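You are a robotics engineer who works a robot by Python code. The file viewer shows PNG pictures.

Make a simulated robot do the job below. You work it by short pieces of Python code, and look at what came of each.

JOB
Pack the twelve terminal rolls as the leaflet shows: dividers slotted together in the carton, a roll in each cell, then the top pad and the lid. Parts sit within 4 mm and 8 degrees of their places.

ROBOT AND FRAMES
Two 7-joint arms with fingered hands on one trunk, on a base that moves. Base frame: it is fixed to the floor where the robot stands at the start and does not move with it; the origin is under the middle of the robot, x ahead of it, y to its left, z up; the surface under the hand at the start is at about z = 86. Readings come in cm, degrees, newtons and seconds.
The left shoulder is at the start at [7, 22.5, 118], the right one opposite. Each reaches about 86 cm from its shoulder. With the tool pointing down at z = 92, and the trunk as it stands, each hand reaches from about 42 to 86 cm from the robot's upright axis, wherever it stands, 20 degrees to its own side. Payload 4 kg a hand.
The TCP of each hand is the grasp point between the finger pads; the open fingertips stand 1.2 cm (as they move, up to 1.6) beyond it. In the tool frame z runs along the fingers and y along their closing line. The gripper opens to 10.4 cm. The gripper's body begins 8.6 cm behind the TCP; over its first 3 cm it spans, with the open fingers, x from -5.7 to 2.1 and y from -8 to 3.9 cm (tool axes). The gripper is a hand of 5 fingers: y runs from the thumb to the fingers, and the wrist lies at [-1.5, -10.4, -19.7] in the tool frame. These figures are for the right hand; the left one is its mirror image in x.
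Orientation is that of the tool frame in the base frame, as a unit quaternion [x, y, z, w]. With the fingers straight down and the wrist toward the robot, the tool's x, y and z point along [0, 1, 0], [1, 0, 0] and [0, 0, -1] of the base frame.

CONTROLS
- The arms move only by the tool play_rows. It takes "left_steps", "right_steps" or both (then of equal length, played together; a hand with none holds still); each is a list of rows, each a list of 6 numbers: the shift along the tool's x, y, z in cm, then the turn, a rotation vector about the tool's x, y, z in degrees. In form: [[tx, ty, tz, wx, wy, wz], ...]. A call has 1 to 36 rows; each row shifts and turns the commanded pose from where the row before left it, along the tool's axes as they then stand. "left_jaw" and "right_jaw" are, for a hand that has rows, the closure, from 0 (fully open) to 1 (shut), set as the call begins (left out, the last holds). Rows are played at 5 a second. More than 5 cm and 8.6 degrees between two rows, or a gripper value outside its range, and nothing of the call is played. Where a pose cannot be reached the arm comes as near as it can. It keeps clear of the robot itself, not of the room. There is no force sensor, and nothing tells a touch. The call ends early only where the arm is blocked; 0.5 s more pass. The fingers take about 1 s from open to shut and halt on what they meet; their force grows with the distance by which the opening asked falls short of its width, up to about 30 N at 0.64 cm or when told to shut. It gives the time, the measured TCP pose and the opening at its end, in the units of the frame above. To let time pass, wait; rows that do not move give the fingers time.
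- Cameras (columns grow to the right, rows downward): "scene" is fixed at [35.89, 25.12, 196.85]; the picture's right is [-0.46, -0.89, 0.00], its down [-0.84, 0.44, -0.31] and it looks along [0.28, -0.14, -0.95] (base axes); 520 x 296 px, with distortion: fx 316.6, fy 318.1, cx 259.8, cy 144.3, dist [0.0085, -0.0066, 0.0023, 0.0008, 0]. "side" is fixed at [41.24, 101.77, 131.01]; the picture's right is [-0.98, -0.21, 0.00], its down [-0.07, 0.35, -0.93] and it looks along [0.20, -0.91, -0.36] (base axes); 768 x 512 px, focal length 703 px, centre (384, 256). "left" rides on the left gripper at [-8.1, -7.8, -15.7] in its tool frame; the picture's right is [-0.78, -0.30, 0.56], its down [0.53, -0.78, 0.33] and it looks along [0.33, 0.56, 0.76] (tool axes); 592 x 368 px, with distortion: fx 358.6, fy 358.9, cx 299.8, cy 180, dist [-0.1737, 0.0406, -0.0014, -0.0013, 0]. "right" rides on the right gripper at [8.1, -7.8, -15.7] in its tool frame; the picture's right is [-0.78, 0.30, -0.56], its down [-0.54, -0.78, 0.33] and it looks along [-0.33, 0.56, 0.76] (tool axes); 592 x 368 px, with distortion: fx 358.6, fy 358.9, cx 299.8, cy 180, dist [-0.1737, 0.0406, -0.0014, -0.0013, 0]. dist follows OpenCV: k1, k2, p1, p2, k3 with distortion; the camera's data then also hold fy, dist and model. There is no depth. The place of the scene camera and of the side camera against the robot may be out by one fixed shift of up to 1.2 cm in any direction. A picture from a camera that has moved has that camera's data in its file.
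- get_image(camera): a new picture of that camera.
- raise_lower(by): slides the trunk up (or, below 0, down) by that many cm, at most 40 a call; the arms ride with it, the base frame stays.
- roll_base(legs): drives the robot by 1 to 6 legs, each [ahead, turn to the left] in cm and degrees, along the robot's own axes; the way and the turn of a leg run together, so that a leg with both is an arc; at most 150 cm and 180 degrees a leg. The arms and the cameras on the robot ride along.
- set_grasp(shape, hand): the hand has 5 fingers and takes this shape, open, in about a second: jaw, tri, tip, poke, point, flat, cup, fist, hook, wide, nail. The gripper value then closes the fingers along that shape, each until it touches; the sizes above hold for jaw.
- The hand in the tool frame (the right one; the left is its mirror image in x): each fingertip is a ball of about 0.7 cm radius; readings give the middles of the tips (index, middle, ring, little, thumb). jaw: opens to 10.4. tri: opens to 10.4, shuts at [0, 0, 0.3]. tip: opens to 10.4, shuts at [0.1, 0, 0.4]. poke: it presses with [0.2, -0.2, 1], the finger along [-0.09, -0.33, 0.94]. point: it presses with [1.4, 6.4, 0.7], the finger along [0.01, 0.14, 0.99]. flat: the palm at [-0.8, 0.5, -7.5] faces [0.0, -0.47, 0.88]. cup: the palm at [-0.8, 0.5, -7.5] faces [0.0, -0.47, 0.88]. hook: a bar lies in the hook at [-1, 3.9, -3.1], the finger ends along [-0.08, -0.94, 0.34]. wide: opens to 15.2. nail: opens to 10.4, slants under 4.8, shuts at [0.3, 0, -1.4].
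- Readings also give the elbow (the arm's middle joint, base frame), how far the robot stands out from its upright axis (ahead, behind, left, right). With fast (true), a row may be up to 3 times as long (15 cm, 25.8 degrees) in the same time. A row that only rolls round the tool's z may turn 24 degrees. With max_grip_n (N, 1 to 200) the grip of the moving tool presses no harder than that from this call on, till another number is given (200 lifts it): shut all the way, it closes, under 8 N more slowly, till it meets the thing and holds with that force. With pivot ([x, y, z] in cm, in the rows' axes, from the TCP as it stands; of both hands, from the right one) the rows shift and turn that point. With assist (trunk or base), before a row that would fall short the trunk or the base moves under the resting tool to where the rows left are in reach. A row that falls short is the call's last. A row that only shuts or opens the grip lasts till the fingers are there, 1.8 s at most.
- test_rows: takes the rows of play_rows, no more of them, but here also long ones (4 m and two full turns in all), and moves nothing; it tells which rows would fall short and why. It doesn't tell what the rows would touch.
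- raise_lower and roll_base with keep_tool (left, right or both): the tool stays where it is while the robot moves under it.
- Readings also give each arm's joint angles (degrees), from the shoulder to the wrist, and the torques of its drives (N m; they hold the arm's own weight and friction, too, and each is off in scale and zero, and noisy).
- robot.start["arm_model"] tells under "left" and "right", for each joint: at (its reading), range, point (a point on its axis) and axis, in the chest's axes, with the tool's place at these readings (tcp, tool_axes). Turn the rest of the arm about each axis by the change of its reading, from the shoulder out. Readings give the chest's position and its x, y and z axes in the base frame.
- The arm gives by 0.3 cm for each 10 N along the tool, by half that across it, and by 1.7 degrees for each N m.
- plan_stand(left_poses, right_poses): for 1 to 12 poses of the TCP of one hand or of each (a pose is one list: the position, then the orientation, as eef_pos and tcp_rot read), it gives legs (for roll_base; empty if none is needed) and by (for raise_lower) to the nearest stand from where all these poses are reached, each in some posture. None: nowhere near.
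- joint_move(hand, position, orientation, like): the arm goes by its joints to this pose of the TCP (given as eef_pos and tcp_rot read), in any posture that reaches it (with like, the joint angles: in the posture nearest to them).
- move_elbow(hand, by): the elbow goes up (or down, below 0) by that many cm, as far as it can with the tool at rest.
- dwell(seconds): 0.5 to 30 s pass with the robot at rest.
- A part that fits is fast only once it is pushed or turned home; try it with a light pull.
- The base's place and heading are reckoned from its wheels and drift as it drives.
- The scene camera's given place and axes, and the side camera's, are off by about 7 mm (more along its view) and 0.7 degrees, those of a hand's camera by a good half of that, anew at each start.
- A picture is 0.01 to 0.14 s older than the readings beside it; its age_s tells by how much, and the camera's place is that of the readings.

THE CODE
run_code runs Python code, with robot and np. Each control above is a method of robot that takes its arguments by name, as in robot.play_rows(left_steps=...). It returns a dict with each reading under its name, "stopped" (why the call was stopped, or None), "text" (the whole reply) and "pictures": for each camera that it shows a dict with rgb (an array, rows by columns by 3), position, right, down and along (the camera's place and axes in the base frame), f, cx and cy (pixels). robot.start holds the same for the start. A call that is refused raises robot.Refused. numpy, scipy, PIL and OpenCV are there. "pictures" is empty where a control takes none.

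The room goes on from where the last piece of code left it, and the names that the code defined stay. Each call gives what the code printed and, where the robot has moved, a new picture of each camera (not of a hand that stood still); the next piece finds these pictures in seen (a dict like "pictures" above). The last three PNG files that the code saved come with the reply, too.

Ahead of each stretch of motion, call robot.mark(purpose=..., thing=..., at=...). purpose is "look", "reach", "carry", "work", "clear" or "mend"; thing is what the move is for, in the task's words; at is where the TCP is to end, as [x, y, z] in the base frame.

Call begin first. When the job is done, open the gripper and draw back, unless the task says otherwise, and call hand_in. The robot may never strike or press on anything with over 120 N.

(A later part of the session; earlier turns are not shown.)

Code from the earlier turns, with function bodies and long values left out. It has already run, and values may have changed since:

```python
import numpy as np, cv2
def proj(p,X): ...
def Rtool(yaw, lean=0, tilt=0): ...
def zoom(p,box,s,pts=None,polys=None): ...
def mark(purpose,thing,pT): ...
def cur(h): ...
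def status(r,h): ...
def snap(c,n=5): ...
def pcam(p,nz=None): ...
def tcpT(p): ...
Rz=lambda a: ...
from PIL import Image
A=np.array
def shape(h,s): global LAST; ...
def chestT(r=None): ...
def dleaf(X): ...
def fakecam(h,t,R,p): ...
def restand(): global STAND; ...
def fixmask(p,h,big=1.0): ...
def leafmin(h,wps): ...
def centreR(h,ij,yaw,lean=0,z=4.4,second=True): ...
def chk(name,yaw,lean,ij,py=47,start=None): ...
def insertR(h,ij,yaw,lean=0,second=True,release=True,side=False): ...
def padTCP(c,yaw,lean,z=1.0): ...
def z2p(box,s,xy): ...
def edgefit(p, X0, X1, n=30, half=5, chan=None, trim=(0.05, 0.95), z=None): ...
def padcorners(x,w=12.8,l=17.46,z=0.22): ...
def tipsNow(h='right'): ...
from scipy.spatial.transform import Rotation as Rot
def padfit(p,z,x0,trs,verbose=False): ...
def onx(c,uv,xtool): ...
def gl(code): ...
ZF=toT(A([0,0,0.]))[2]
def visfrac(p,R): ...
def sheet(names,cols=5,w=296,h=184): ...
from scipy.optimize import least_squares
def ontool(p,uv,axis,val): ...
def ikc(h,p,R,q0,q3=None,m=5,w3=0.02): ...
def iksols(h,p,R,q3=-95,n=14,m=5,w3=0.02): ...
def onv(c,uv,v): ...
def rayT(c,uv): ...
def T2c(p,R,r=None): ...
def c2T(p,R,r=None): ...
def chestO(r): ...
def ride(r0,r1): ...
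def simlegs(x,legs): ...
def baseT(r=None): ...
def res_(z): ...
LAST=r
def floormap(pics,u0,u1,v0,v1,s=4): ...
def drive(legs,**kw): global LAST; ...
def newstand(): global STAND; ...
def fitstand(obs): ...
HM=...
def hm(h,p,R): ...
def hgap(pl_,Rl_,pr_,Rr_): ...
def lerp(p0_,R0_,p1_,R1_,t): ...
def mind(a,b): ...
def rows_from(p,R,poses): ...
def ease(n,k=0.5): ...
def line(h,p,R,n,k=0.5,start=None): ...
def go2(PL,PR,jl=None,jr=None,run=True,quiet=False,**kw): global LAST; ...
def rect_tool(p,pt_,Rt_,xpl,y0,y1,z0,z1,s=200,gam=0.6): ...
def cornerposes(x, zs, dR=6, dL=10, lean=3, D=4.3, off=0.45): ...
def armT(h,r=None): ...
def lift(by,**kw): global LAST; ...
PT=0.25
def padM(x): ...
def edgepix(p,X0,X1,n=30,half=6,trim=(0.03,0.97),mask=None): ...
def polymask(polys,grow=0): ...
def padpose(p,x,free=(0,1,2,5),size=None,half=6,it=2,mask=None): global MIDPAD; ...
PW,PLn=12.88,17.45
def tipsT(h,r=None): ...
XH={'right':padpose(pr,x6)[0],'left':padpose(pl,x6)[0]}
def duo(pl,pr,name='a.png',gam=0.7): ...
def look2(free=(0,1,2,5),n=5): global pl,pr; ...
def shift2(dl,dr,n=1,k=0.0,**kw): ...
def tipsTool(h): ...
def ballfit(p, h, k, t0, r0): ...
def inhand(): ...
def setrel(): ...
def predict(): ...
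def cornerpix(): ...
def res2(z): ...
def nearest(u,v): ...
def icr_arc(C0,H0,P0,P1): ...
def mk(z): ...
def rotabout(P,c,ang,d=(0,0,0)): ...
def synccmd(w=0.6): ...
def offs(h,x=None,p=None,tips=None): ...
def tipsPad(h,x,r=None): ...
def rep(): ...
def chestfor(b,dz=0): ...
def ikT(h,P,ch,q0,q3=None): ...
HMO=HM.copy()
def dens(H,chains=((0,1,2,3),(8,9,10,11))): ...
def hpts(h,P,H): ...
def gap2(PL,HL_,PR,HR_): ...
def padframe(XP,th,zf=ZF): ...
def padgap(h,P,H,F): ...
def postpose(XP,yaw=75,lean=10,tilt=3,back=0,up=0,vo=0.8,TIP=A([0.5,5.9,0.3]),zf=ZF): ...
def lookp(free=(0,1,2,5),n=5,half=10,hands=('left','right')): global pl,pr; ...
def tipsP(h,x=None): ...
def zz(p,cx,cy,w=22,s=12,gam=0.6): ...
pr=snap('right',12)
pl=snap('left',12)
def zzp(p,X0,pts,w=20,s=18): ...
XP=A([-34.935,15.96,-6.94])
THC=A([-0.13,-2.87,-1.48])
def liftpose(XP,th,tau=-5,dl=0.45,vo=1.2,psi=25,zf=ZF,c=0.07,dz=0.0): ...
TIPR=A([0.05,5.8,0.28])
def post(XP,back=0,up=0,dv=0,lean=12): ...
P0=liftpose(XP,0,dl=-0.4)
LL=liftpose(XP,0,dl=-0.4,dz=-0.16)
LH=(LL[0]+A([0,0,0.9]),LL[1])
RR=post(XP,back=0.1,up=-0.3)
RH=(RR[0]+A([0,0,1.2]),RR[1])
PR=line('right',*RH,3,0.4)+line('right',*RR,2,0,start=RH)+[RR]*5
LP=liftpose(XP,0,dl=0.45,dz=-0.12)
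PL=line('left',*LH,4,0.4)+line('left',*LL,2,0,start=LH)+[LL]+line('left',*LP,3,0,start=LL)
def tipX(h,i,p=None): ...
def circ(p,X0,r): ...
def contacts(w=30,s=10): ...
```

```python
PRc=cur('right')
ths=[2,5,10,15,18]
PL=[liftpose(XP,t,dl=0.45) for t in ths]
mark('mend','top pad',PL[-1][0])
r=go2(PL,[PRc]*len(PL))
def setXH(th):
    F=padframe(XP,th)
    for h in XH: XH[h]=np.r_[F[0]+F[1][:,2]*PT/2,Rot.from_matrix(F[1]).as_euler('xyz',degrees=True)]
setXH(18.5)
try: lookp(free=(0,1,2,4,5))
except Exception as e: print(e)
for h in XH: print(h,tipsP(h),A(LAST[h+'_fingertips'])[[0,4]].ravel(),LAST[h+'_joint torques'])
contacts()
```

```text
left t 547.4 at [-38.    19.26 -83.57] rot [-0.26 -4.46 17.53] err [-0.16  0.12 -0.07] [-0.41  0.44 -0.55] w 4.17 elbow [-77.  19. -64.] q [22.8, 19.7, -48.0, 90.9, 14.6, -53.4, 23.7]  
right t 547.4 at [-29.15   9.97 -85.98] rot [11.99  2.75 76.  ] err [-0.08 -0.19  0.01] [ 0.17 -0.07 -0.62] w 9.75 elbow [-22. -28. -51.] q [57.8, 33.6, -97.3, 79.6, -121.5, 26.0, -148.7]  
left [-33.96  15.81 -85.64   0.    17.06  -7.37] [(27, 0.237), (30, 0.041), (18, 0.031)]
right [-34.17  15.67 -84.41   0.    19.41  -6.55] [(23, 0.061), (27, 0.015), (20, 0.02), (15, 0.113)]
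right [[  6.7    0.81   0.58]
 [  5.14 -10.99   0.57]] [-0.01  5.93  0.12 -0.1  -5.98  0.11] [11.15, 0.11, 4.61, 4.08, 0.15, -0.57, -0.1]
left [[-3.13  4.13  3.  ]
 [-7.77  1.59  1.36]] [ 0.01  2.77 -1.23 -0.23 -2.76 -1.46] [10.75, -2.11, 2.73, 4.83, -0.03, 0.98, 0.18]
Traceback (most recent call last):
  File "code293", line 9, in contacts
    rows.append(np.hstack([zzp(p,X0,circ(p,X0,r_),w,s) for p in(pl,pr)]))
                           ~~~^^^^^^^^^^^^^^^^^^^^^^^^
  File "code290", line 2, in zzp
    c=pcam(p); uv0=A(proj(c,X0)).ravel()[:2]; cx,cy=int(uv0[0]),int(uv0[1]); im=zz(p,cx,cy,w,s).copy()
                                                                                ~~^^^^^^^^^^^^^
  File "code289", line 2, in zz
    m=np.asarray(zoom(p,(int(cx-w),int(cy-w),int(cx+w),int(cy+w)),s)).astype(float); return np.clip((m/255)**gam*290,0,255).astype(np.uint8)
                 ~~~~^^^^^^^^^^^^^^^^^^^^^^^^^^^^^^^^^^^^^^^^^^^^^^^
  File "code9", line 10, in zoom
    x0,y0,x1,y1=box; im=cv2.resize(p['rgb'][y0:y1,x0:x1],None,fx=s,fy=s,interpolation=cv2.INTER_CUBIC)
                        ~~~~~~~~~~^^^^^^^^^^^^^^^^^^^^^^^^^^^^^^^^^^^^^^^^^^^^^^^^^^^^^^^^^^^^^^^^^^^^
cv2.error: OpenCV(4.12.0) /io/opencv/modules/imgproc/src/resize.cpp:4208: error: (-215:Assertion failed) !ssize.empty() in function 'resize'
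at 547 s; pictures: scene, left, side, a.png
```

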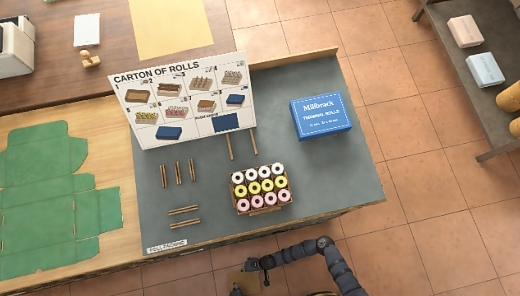

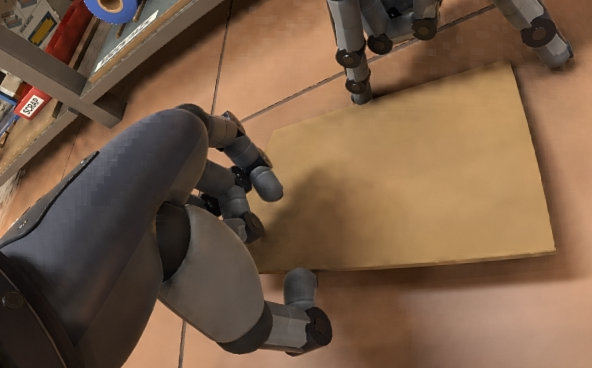

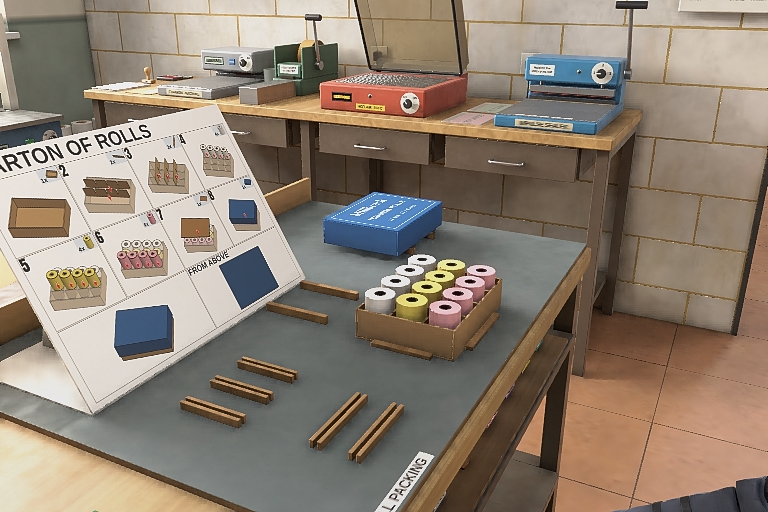

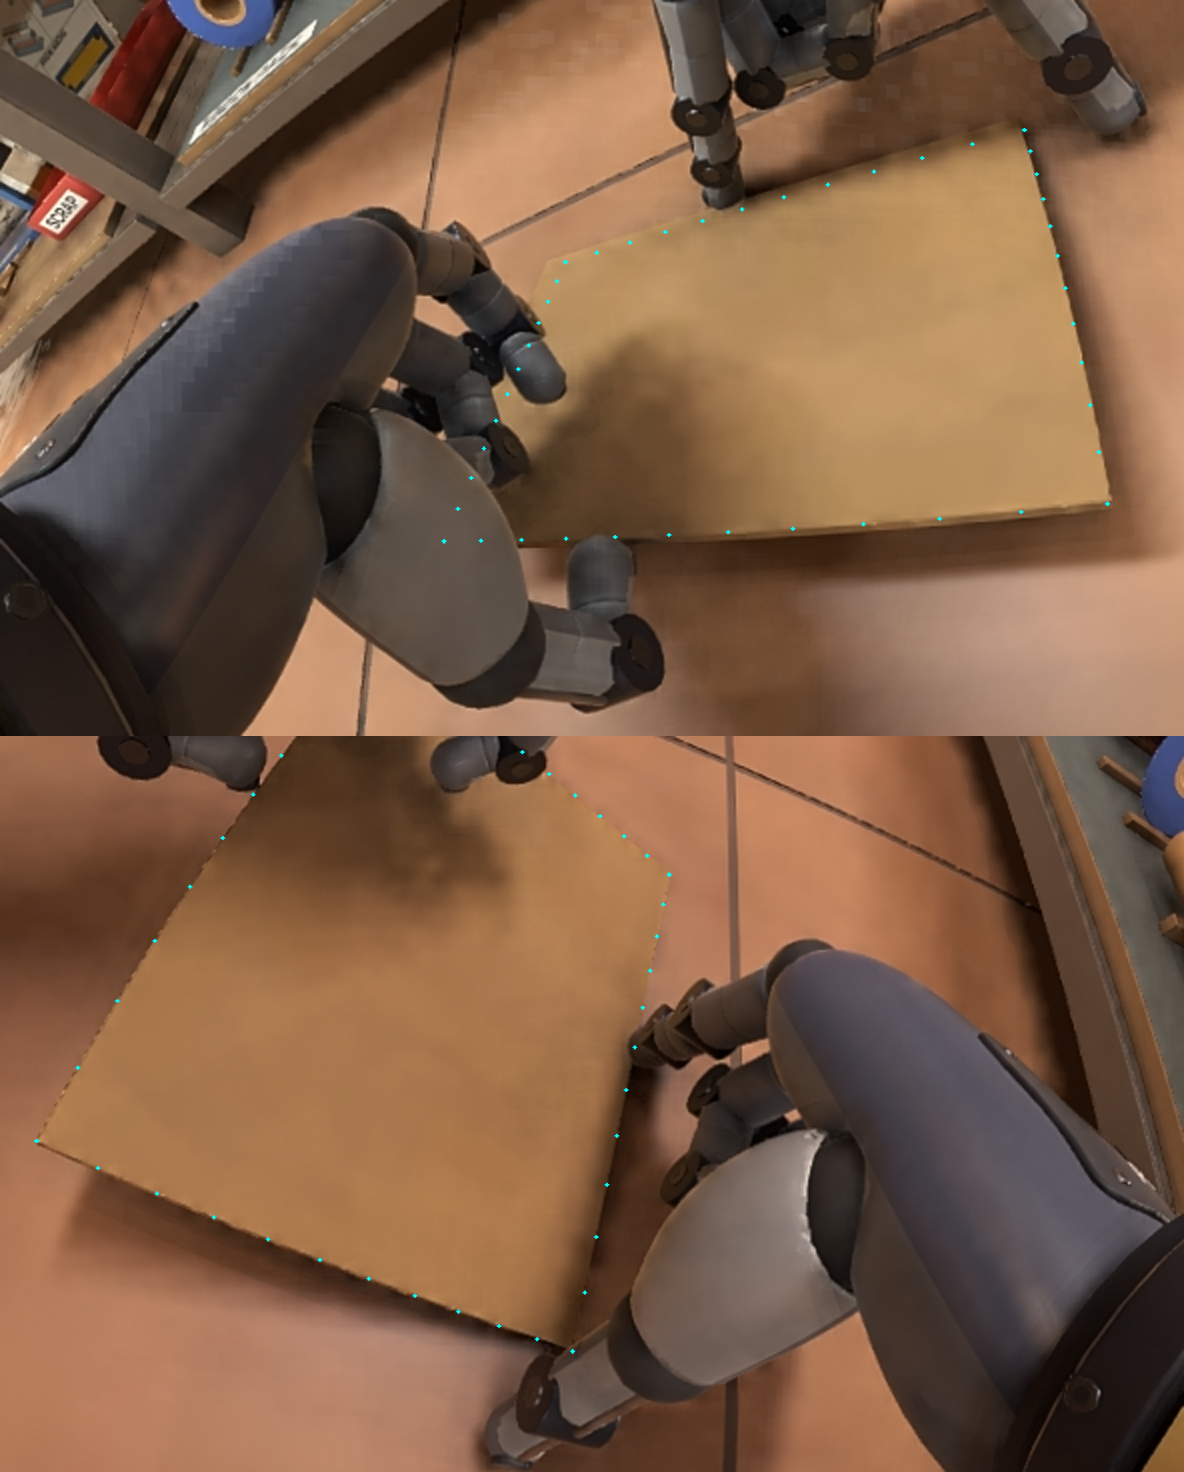

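```python
XP2=A([XP[0]+0.1,XP[1],XP[2]])
seq=[(22,0.1,-0.3),(28,0.1,-0.3),(35,0.1,-0.3),(43,0.1,-0.3),(51,0.1,-0.3),(59,0.1,-0.3),(66,0.12,-0.3),(73,0.25,-0.1),(79,0.85,0.25),(84,1.6,0.4),(88,2.2,0.4),(90,2.5,0.4)]
PL=[liftpose(XP+(XP2-XP)*min(1,(i+1)/3),t,dl=0.45) for i,(t,_,_) in enumerate(seq)]
PR=[post(XP,back=b_,up=u_) for _,b_,u_ in seq]
print([gap2(a,HM,b_,HMO)[0] for a,b_ in zip(PL,PR)])
mark('mend','top pad',PL[-1][0])
r=go2(PL,PR)
pr=snap('right',5); pl=snap('left',5)
for h in XH: print(h,A(LAST[h+'_fingertips'])[[0,4]].ravel(),LAST[h+'_joint torques'])
```

```text
[4.9, 4.5, 4.1, 3.8, 3.6, 3.5, 3.5, 3.5, 3.4, 3.4, 3.4, 3.4]
left t 550.4 at [-26.    17.73 -74.61] rot [-0.34 -4.53 17.61] err [-0.04  0.01  0.37] [-0.47  0.34 -0.48] w 4.15 elbow [-64.  18. -60.] q [39.3, 3.5, -47.9, 76.8, 16.2, -62.5, 22.5]  
right t 550.4 at [-26.91   9.85 -85.15] rot [12.09  2.84 76.49] err [-0.23 -0.01  0.14] [ 0.11  0.05 -0.14] w 10.1 elbow [-21. -28. -50.] q [60.3, 34.4, -98.8, 77.4, -112.1, 24.9, -157.0]  
right [ 0.07  5.58  0.33 -0.14 -5.98  0.22] [14.47, 1.84, 5.93, 1.98, -0.18, -0.6, -0.04]
left [ 0.01  2.77 -1.23 -0.09 -2.9  -1.48] [11.04, -2.39, 2.37, 3.43, -0.29, 0.17, 0.0]
at 550 s; pictures: scene, right, left, side
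```

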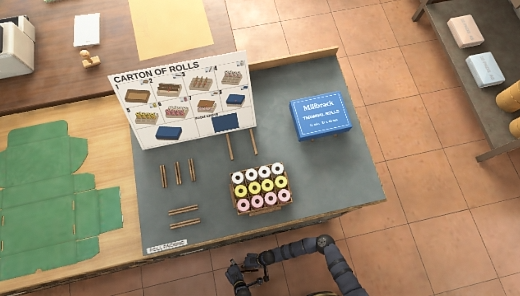

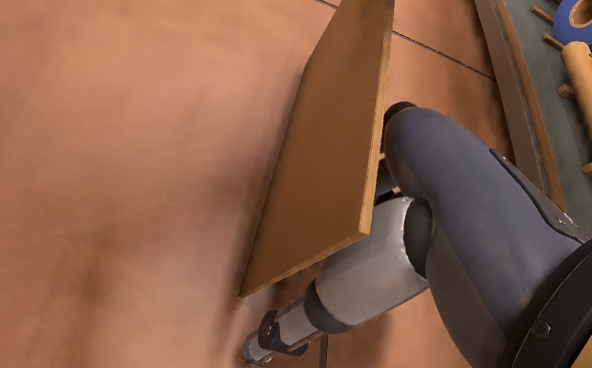

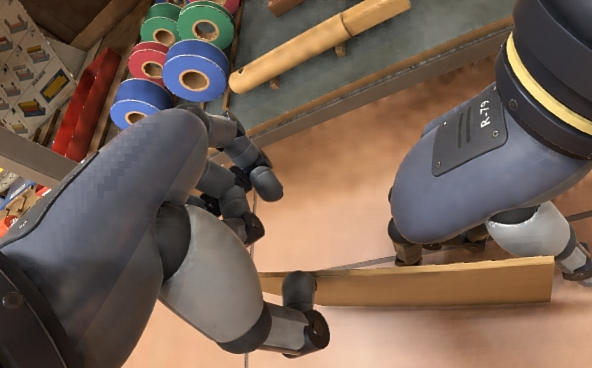

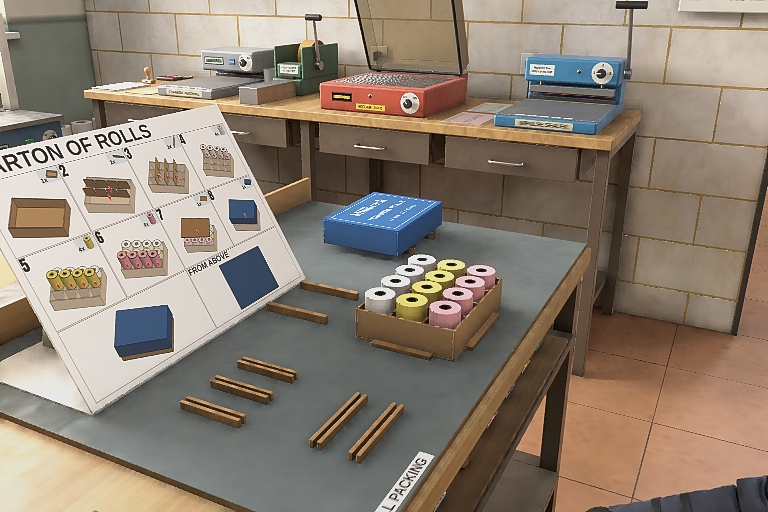

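```python
def boxpts(F):
    return {(sx,sy,sz):F[0]+F[1]@A([sx*PW/2,sy*PLn/2,sz*PT/2]) for sx in(-1,1) for sy in(-1,1) for sz in(-1,1)}
def drawbox(p,F,box,s,gam=0.8):
    im=np.asarray(zoom(p,box,s)).astype(float); im=np.clip((im/255)**gam*270,0,255).astype(np.uint8); c=pcam(p); Bp=boxpts(F)
    for k1 in Bp:
        for k2 in Bp:
            if k1<k2 and sum(a!=b for a,b in zip(k1,k2))==1 and k1[2]==k2[2]:
                for t in np.linspace(0,1,9):
                    X=Bp[k1]*(1-t)+Bp[k2]*t; dv=X-A(c['position'])
                    if dv@A(c['along'])/np.linalg.norm(dv)>0.6:
                        uv=(A(proj(c,X)).ravel()[:2]-box[:2]+0.5)*s-0.5; cv2.circle(im,tuple(np.round(uv*16).astype(int)),24,(0,255,255) if k1[2]<0 else (255,0,0),-1,cv2.LINE_AA,4)
    return im
def fitF(obs,x0,free=(0,1,2,3)):
    # x=(u,v,yaw,theta,zf) of the hinge model; obs: (picture,corner key,pixel)
    x=A(x0,float)
    def f(z):
        y=x.copy(); y[list(free)]=z; Bp=boxpts(padframe(y[:3],y[3],y[4])); return np.concatenate([A(proj(pcam(p),Bp[k])).ravel()[:2]-A(uv) for p,k,uv in obs])
    s=least_squares(f,x[list(free)]); x[list(free)]=s.x; return x,s.fun
obs=[(pr,(1,-1,-1),(240,296)),(pr,(1,1,-1),(303,69)),(pr,(-1,-1,-1),(361,232)),(pr,(-1,-1,1),(370,235)),(pl,(-1,-1,1),(554,257)),(pl,(-1,-1,-1),(554.5,263)),(pl,(1,-1,-1),(551,301))]
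xs,res=fitF(obs,[XP2[0],XP2[1],XP2[2],90,ZF],free=(0,1,2,3,4)); print(xs,res)
F=padframe(xs[:3],xs[3],xs[4])
Image.fromarray(np.vstack([drawbox(pl,F,(192,100,592,368),3),drawbox(pr,F,(192,0,592,368),3)])).save('a.png')
for th in(90,95,98,101,104,107): print(th,padgap('right',cur('right'),HMO,padframe(xs[:3],th,xs[4])))
```

```text
[-34.56  15.84  -7.11  89.09 -86.8 ] [-2.09  0.73  1.76 -3.88 -3.66 -1.77 -2.41 -1.19  0.84 -5.86  1.39 -4.81  0.22 -2.14]
90 (1.23, 11, array([-5.1, -9.2,  3.6]))
95 (0.22, 11, array([-5.3, -9.2,  2.6]))
98 (-0.38, 11, array([-5.5, -9.2,  2. ]))
101 (-0.99, 11, array([-5.6, -9.2,  1.4]))
104 (-1.55, 11, array([-5.6, -9.2,  0.7]))
107 (-1.87, 11, array([-5.7, -9.2,  0.1]))
at 550 s; pictures: a.png
```

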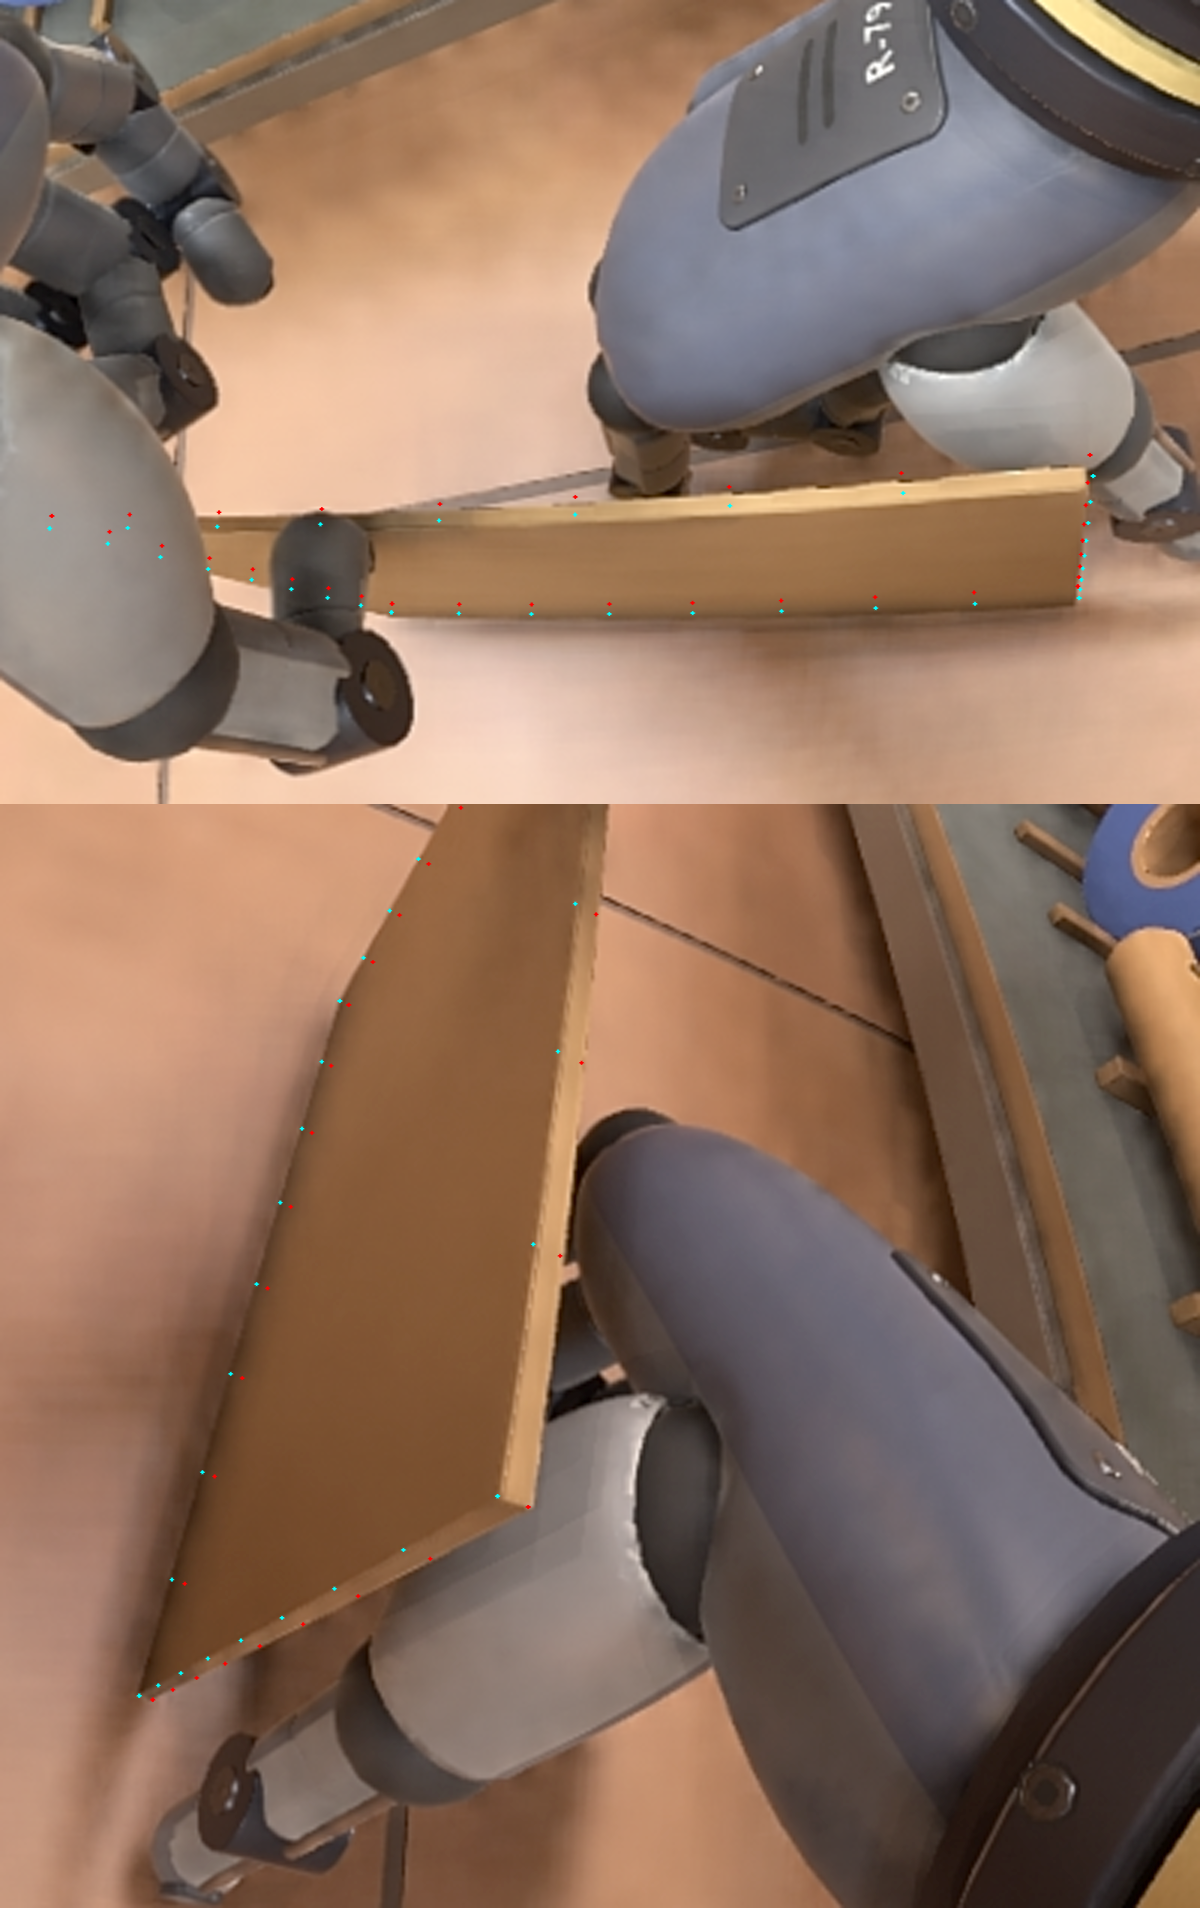

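```python
XS=A([-34.6,15.86,-7.1])
def pinchpose(XS,th,depth,vo=2.7,zf=ZF,tau=None):
    F=padframe(XS,th,zf); R=Rtool(XS[2],0,th-90 if tau is None else tau)
    return F[0]+F[1]@A([-PW/2+depth,vo,0]),R
Pa,Pb=liftpose(XP2,93.5,dl=0.45),liftpose(XP2,97.5,dl=0.42)
Pu1=(Pb[0]+A([0,0,0.6]),Pb[1]); Pu2=(Pb[0]+A([0,0,1.6]),Pb[1])
PH=pinchpose(XS,102,-2.8,tau=8)
PL=[Pa,Pb,Pb,Pu1,Pu2]+line('left',*PH,5,0.4,start=Pu2)
PR=[post(XP,back=2.9,up=0.4),post(XP,back=3.2,up=0.4)]; PR+=[PR[-1]]*(len(PL)-2)
F=padframe(XS,102)
print([gap2(a,HM,b_,HMO)[0] for a,b_ in zip(PL,PR)],[padgap('left',a,HM,F)[0] for a in PL], padgap('left',PH,HMO,F),gap2(PH,HMO,PR[-1],HMO),gap2(pinchpose(XS,102,1.6,tau=10),HMO,PR[-1],HMO))
print(PH[0],Pb[0])
mark('mend','top pad',PH[0])
r=go2(PL,PR)
pr=snap('right',5); pl=snap('left',5)
```

```text
[3.4, 3.4, 3.4, 4.0, 4.6, 5.0, 5.6, 5.5, 5.3, 5.2] [1.92, 1.35, 1.35, 1.56, 2.17, 2.53, 3.01, 3.54, 4.02, 4.37] (5.44, 8, array([-8.6,  2.7, -6. ])) (4.5, 0, 12) (3.3, 0, 22)
[-24.52  17.33 -71.64] [-24.35  17.52 -75.07]
left t 553.5 at [-24.59  17.38 -71.58] rot [-0.47  8.2  -7.64] err [-0.07  0.05  0.06] [-0.44  0.26 -0.48] w 4.17 elbow [-58.  19. -54.] q [54.2, -1.1, -49.5, 58.9, 43.2, -70.5, -9.6]  
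right t 553.5 at [-26.21   9.68 -85.33] rot [12.2   2.87 76.49] err [-0.22 -0.1  -0.04] [ 0.1   0.16 -0.14] w 10.1 elbow [-21. -28. -50.] q [60.7, 34.4, -99.0, 76.1, -109.0, 24.5, -160.1]
at 554 s; pictures: scene, right, left, side
```

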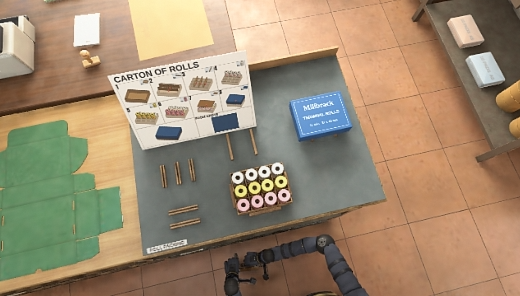

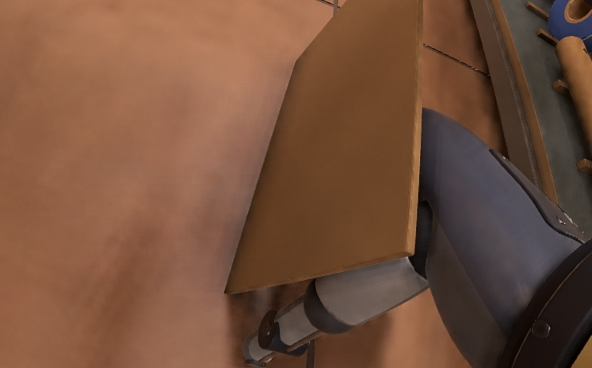

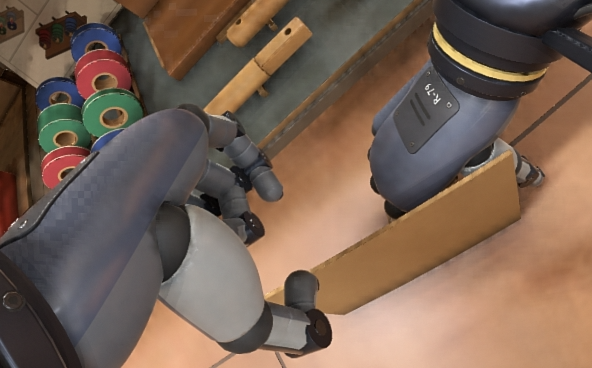

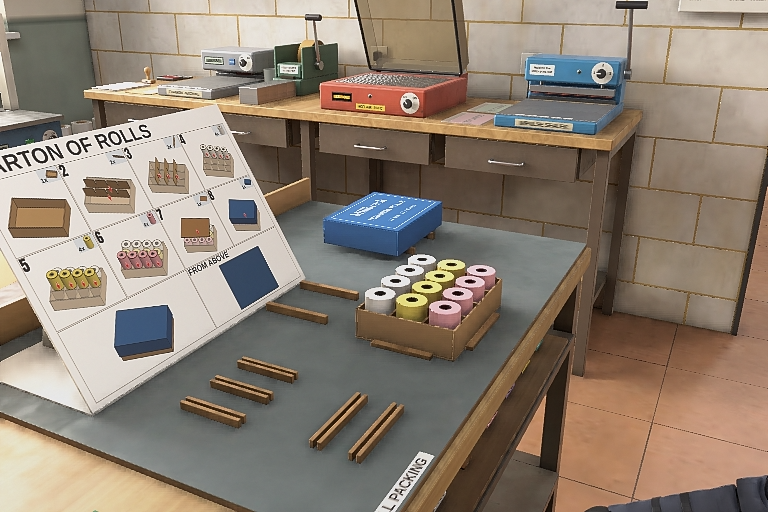

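```python
oR=[(pr,(1,-1,-1),(224,294)),(pr,(1,1,-1),(296,63)),(pr,(-1,-1,-1),(406,252)),(pr,(-1,-1,1),(414,254))]
oL=[(pl,(-1,-1,-1),(513,152)),(pl,(1,-1,-1),(521,217)),(pl,(1,1,-1),(345,315))]
for o in(oR,oL,oR+oL):
    xs,res=fitF(o,[XS[0],XS[1],XS[2],102,ZF],free=(0,1,2,3,4)); F=padframe(xs[:3],xs[3],xs[4]); print(xs,res,'top mid',F[0]+F[1]@A([-PW/2,2.7,0]))
Image.fromarray(np.vstack([drawbox(pl,F,(192,100,592,368),3),drawbox(pr,F,(192,0,592,368),3)])).save('a.png')
```

```text
[-34.56  15.81  -7.14  98.57 -86.85] [ 0.67 -0.9   0.24 -1.32 -0.03 -0.32 -0.31  1.09] top mid [-25.81  17.43 -74.14]
[-34.81  15.69  -6.66  98.33 -86.88] [-0.04  0.04  0.09 -0.05 -0.02 -0.  ] top mid [-26.12  17.4  -74.15]
[-34.68  15.71  -6.92  98.22 -86.68] [-0.51 -0.01 -0.86 -2.78 -0.68 -0.64 -0.67  0.82 -0.69 -2.21 -0.48 -1.28 -1.67 -1.48] top mid [-26.01  17.38 -73.95]
at 554 s; pictures: a.png
```

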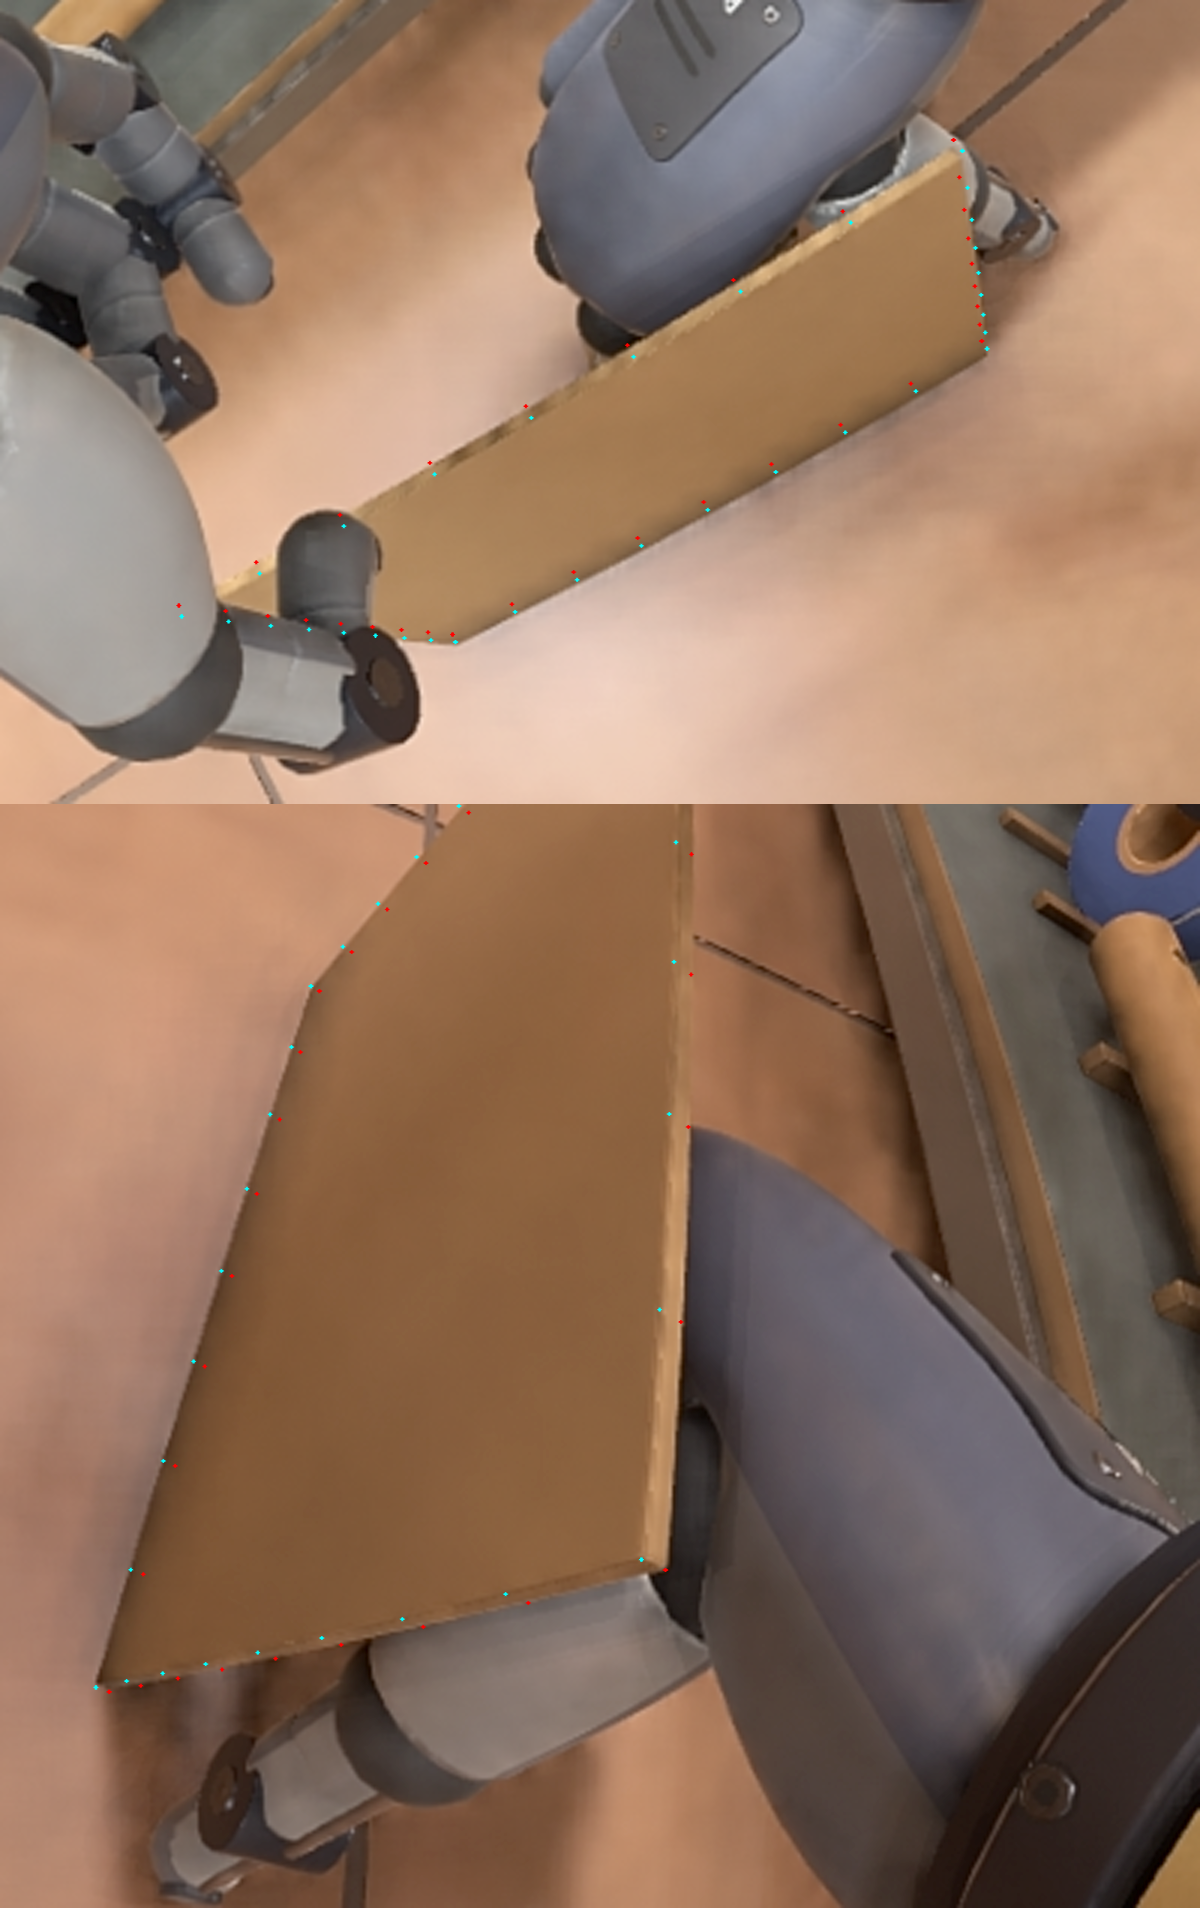

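```python
XS=A([-34.81,15.69,-6.66]); THS=98.33; ZS=-86.88
PG=pinchpose(XS,THS,1.7,vo=2.6,zf=ZS); PG=(PG[0]-0.1*PG[1][:,1],PG[1])
mark('mend','top pad',PG[0])
shape('left','tri')
PRc=cur('right')
PL=line('left',*PG,4,0.4)
print([gap2(a,HMO,PRc,HMO)[0] for a in PL])
r=go2(PL,[PRc]*4,jl=0.55)
pl=snap('left',3); print(LAST['left_fingertips'])
F=padframe(XS,THS,ZS); pt_,Rt_=tcpT(pl); print((pt_+A(LAST['left_fingertips'])@Rt_.T-F[0])@F[1])
```

```text
left t 554.4 at [-24.59  17.39 -71.59] rot [-0.47  8.2  -7.64] err [-0.07  0.06  0.05] [-0.44  0.26 -0.48] w 9.25 elbow [-58.  19. -54.] q [54.2, -1.1, -49.5, 58.9, 43.2, -70.5, -9.6]  
[[-0.78, 5.56, 0.29], [0.88, 5.24, 0.39], [2.56, -0.61, -5.58], [3.6, -0.76, -6.23], [-0.19, -5.82, 0.22]]
[4.2, 3.6, 2.9, 2.5]
left t 556.6 at [-26.56  17.38 -75.83] rot [-0.41  8.04 -7.22] err [-0.08  0.04 -0.01] [-0.44 -0.24 -0.51] w 4.44 elbow [-60.  19. -56.] q [49.4, 1.0, -50.3, 60.7, 41.6, -67.1, -9.7]  
right t 556.6 at [-26.19   9.68 -85.33] rot [12.09  2.84 76.49] err [-0.2  -0.1  -0.04] [ 0.11  0.05 -0.14] w 10.1 elbow [-21. -28. -50.] q [60.7, 34.4, -99.0, 76.1, -109.0, 24.5, -160.1]  
[[-0.84, 3.03, 0.39], [0.78, 3.13, 0.35], [2.56, -0.61, -5.58], [3.6, -0.76, -6.23], [-0.04, -3.03, 0.3]]
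[[ -4.27   1.72   2.86]
 [ -4.3    3.33   2.98]
 [-10.2    5.19  -0.77]
 [-10.84   6.23  -0.91]
 [ -4.33   2.57  -3.19]]
at 557 s; pictures: scene, left, side
```

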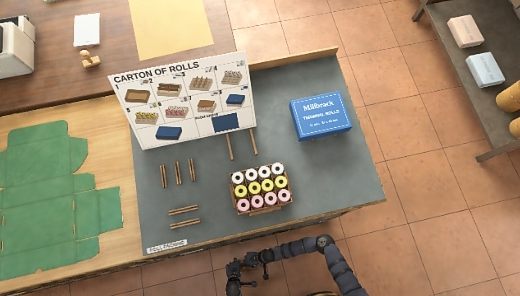

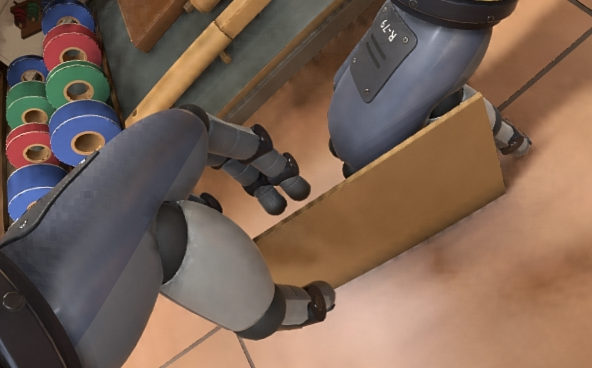

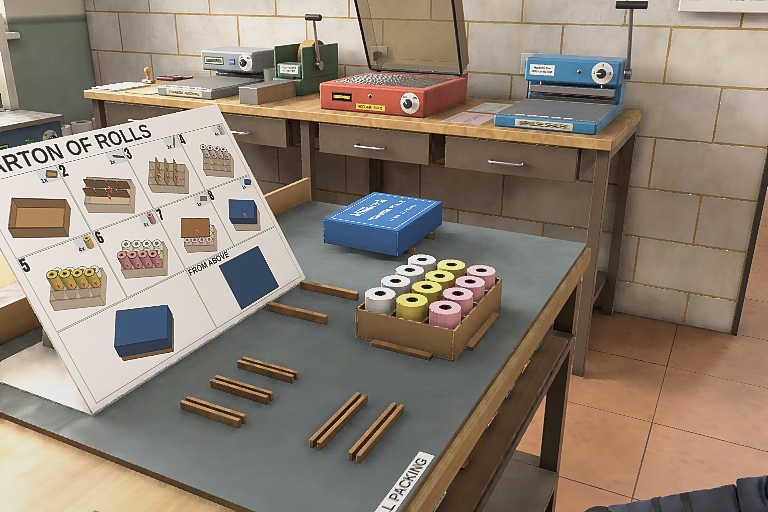

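```python
def hold(h,n=1,jaw=None,**kw):
    global LAST
    a={h+'_steps':[[0.0]*6]*n}
    if jaw is not None: a[h+'_jaw']=jaw
    r=robot.play_rows(**a,**kw); LAST=r; status(r,h); return r
r=hold('left',1,jaw=1.0,max_grip_n=20)
pl=snap('left',3); pr=snap('right',3); print(LAST['left_fingertips'])
```

```text
left t 558.5 at [-26.57  17.4  -75.83] rot [-0.41  8.04 -7.22] err [-0.09  0.06 -0.01] [-0.44 -0.24 -0.51] w 0.04 elbow [-60.  19. -56.] q [49.4, 1.1, -50.3, 60.7, 41.6, -67.1, -9.7]  
[[-0.84, 0.29, 0.36], [0.81, 0.7, 0.44], [2.56, -0.61, -5.58], [3.6, -0.76, -6.23], [0.03, -1.0, 0.31]]
at 558 s; pictures: scene, left, side
```

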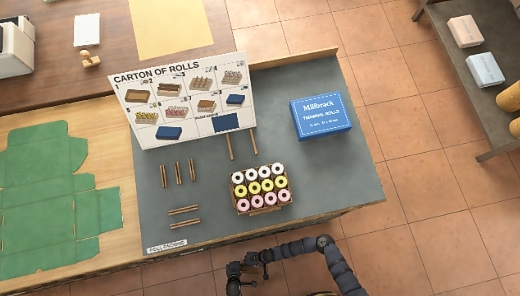

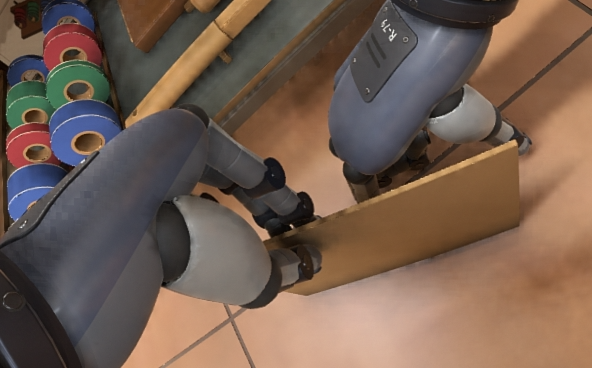

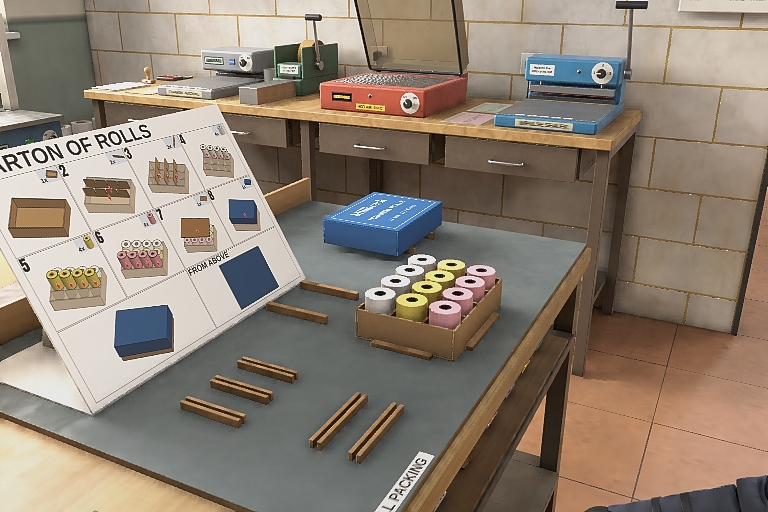

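```python
def fitbox(obs,F0):
    def mk(z): return (F0[0]+z[:3],Rot.from_rotvec(np.radians(z[3:])).as_matrix()@F0[1])
    def f(z):
        Bp=boxpts(mk(z)); return np.concatenate([A(proj(pcam(p),Bp[k])).ravel()[:2]-A(uv) for p,k,uv in obs])
    s=least_squares(f,np.zeros(6)); return mk(s.x),s.fun
Image.fromarray(np.vstack([np.asarray(zoom(pl,(192,100,592,368),3)),np.asarray(zoom(pr,(100,0,500,368),3))]).astype(np.uint8)).save('a.png')
def scan(h,P,ch,q0,q3s=(-120,-100,-80,-60,-40,-20,0)):
    for q3 in q3s:
        q=A(q0,float).copy(); q[2]=q3; q,e,J=ikT(h,P,ch,q,q3)
        if e<0.1: print('    q',q.round(0),'elbow',J[3].round(0))
ch=chestfor(A([-50,-12,-5.0]),dz=58)
print(ch[0])
for nm,c in(('lid',A([21.08,-27.02,3.4])),('carton',A([0.07,-0.03,6.0]))):
    print(nm,'right A'); scan('right',(c+A([0,-10.25,0]),Rtool(0,10,0)),ch,[80,25,-60,80,-120,90,-120])
    print(nm,'left B'); scan('left',(c+A([0,10.25,0]),Rtool(0,-10,0)),ch,[60,25,-60,80,40,-80,0])
```

```text
[-49.86 -12.63  22.26]
lid right A
    q [ 106.   30. -120.   66.  -80.   39. -145.] elbow [-18. -53.  29.]
    q [  96.   33. -100.   66.  -94.   49. -145.] elbow [-18. -55.  25.]
    q [  85.   33.  -80.   66. -107.   58. -147.] elbow [-18. -55.  20.]
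    q [  75.   30.  -60.   66. -119.   67. -151.] elbow [-18. -53.  16.]
    q [  66.   24.  -40.   66. -133.   76. -158.] elbow [-17. -50.  11.]
    q [  61.   14.  -20.   66. -149.   83. -167.] elbow [-17. -46.   8.]
    q [  60.   14.  -20.   66. -149.   83. -167.] elbow [-17. -45.   8.]
lid left B
    q [ 106.   11. -120.   67.   84.  -47.   73.] elbow [-9. 11. 31.]
    q [  96.   14. -100.   67.   69.  -58.   69.] elbow [-8. 13. 25.]
    q [ 85.  14. -80.  67.  55. -68.  63.] elbow [-8. 13. 20.]
    q [ 74.  11. -60.  67.  40. -77.  55.] elbow [-9. 11. 14.]
    q [ 65.   3. -40.  67.  23. -84.  44.] elbow [-10.   7.  10.]
    q [ 59.  -8. -20.  67.   5. -87.  31.] elbow [-13.   2.   7.]
    q [ 57. -18.  -4.  67. -11. -86.  20.] elbow [-15.  -3.   7.]
carton right A
    q [ 124.    9. -120.  110. -107.   52.  -72.] elbow [-18. -42.  40.]
    q [ 105.   16. -100.  110. -117.   72.  -81.] elbow [-14. -46.  30.]
    q [  85.   16.  -80.  110. -128.   89.  -91.] elbow [-13. -46.  20.]
    q [  66.    9.  -60.  110. -144.  104. -107.] elbow [-15. -42.  10.]
    q [  56.    2.  -50.  110. -155.  110. -118.] elbow [-17. -38.   5.]
    q [  56.    2.  -49.  110. -156.  110. -119.] elbow [-17. -38.   5.]
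carton left B
    q [ 123.   75. -120.  129.   68.  -60.   68.] elbow [-29.  40.  27.]
    q [ 105.   77. -100.  129.   67.  -65.   66.] elbow [-29.  40.  24.]
    q [ 86.  77. -80. 129.  66. -69.  64.] elbow [-29.  40.  22.]
    q [ 68.  75. -60. 129.  65. -73.  62.] elbow [-29.  40.  19.]
    q [ 51.  71. -40. 129.  63. -79.  59.] elbow [-28.  39.  16.]
    q [ 37.  61. -20. 129.  58. -90.  53.] elbow [-27.  36.  10.]
    q [  30.   37.   -1.  129.   45. -110.   37.] elbow [-24.  28.   0.]
at 558 s; pictures: a.png
```

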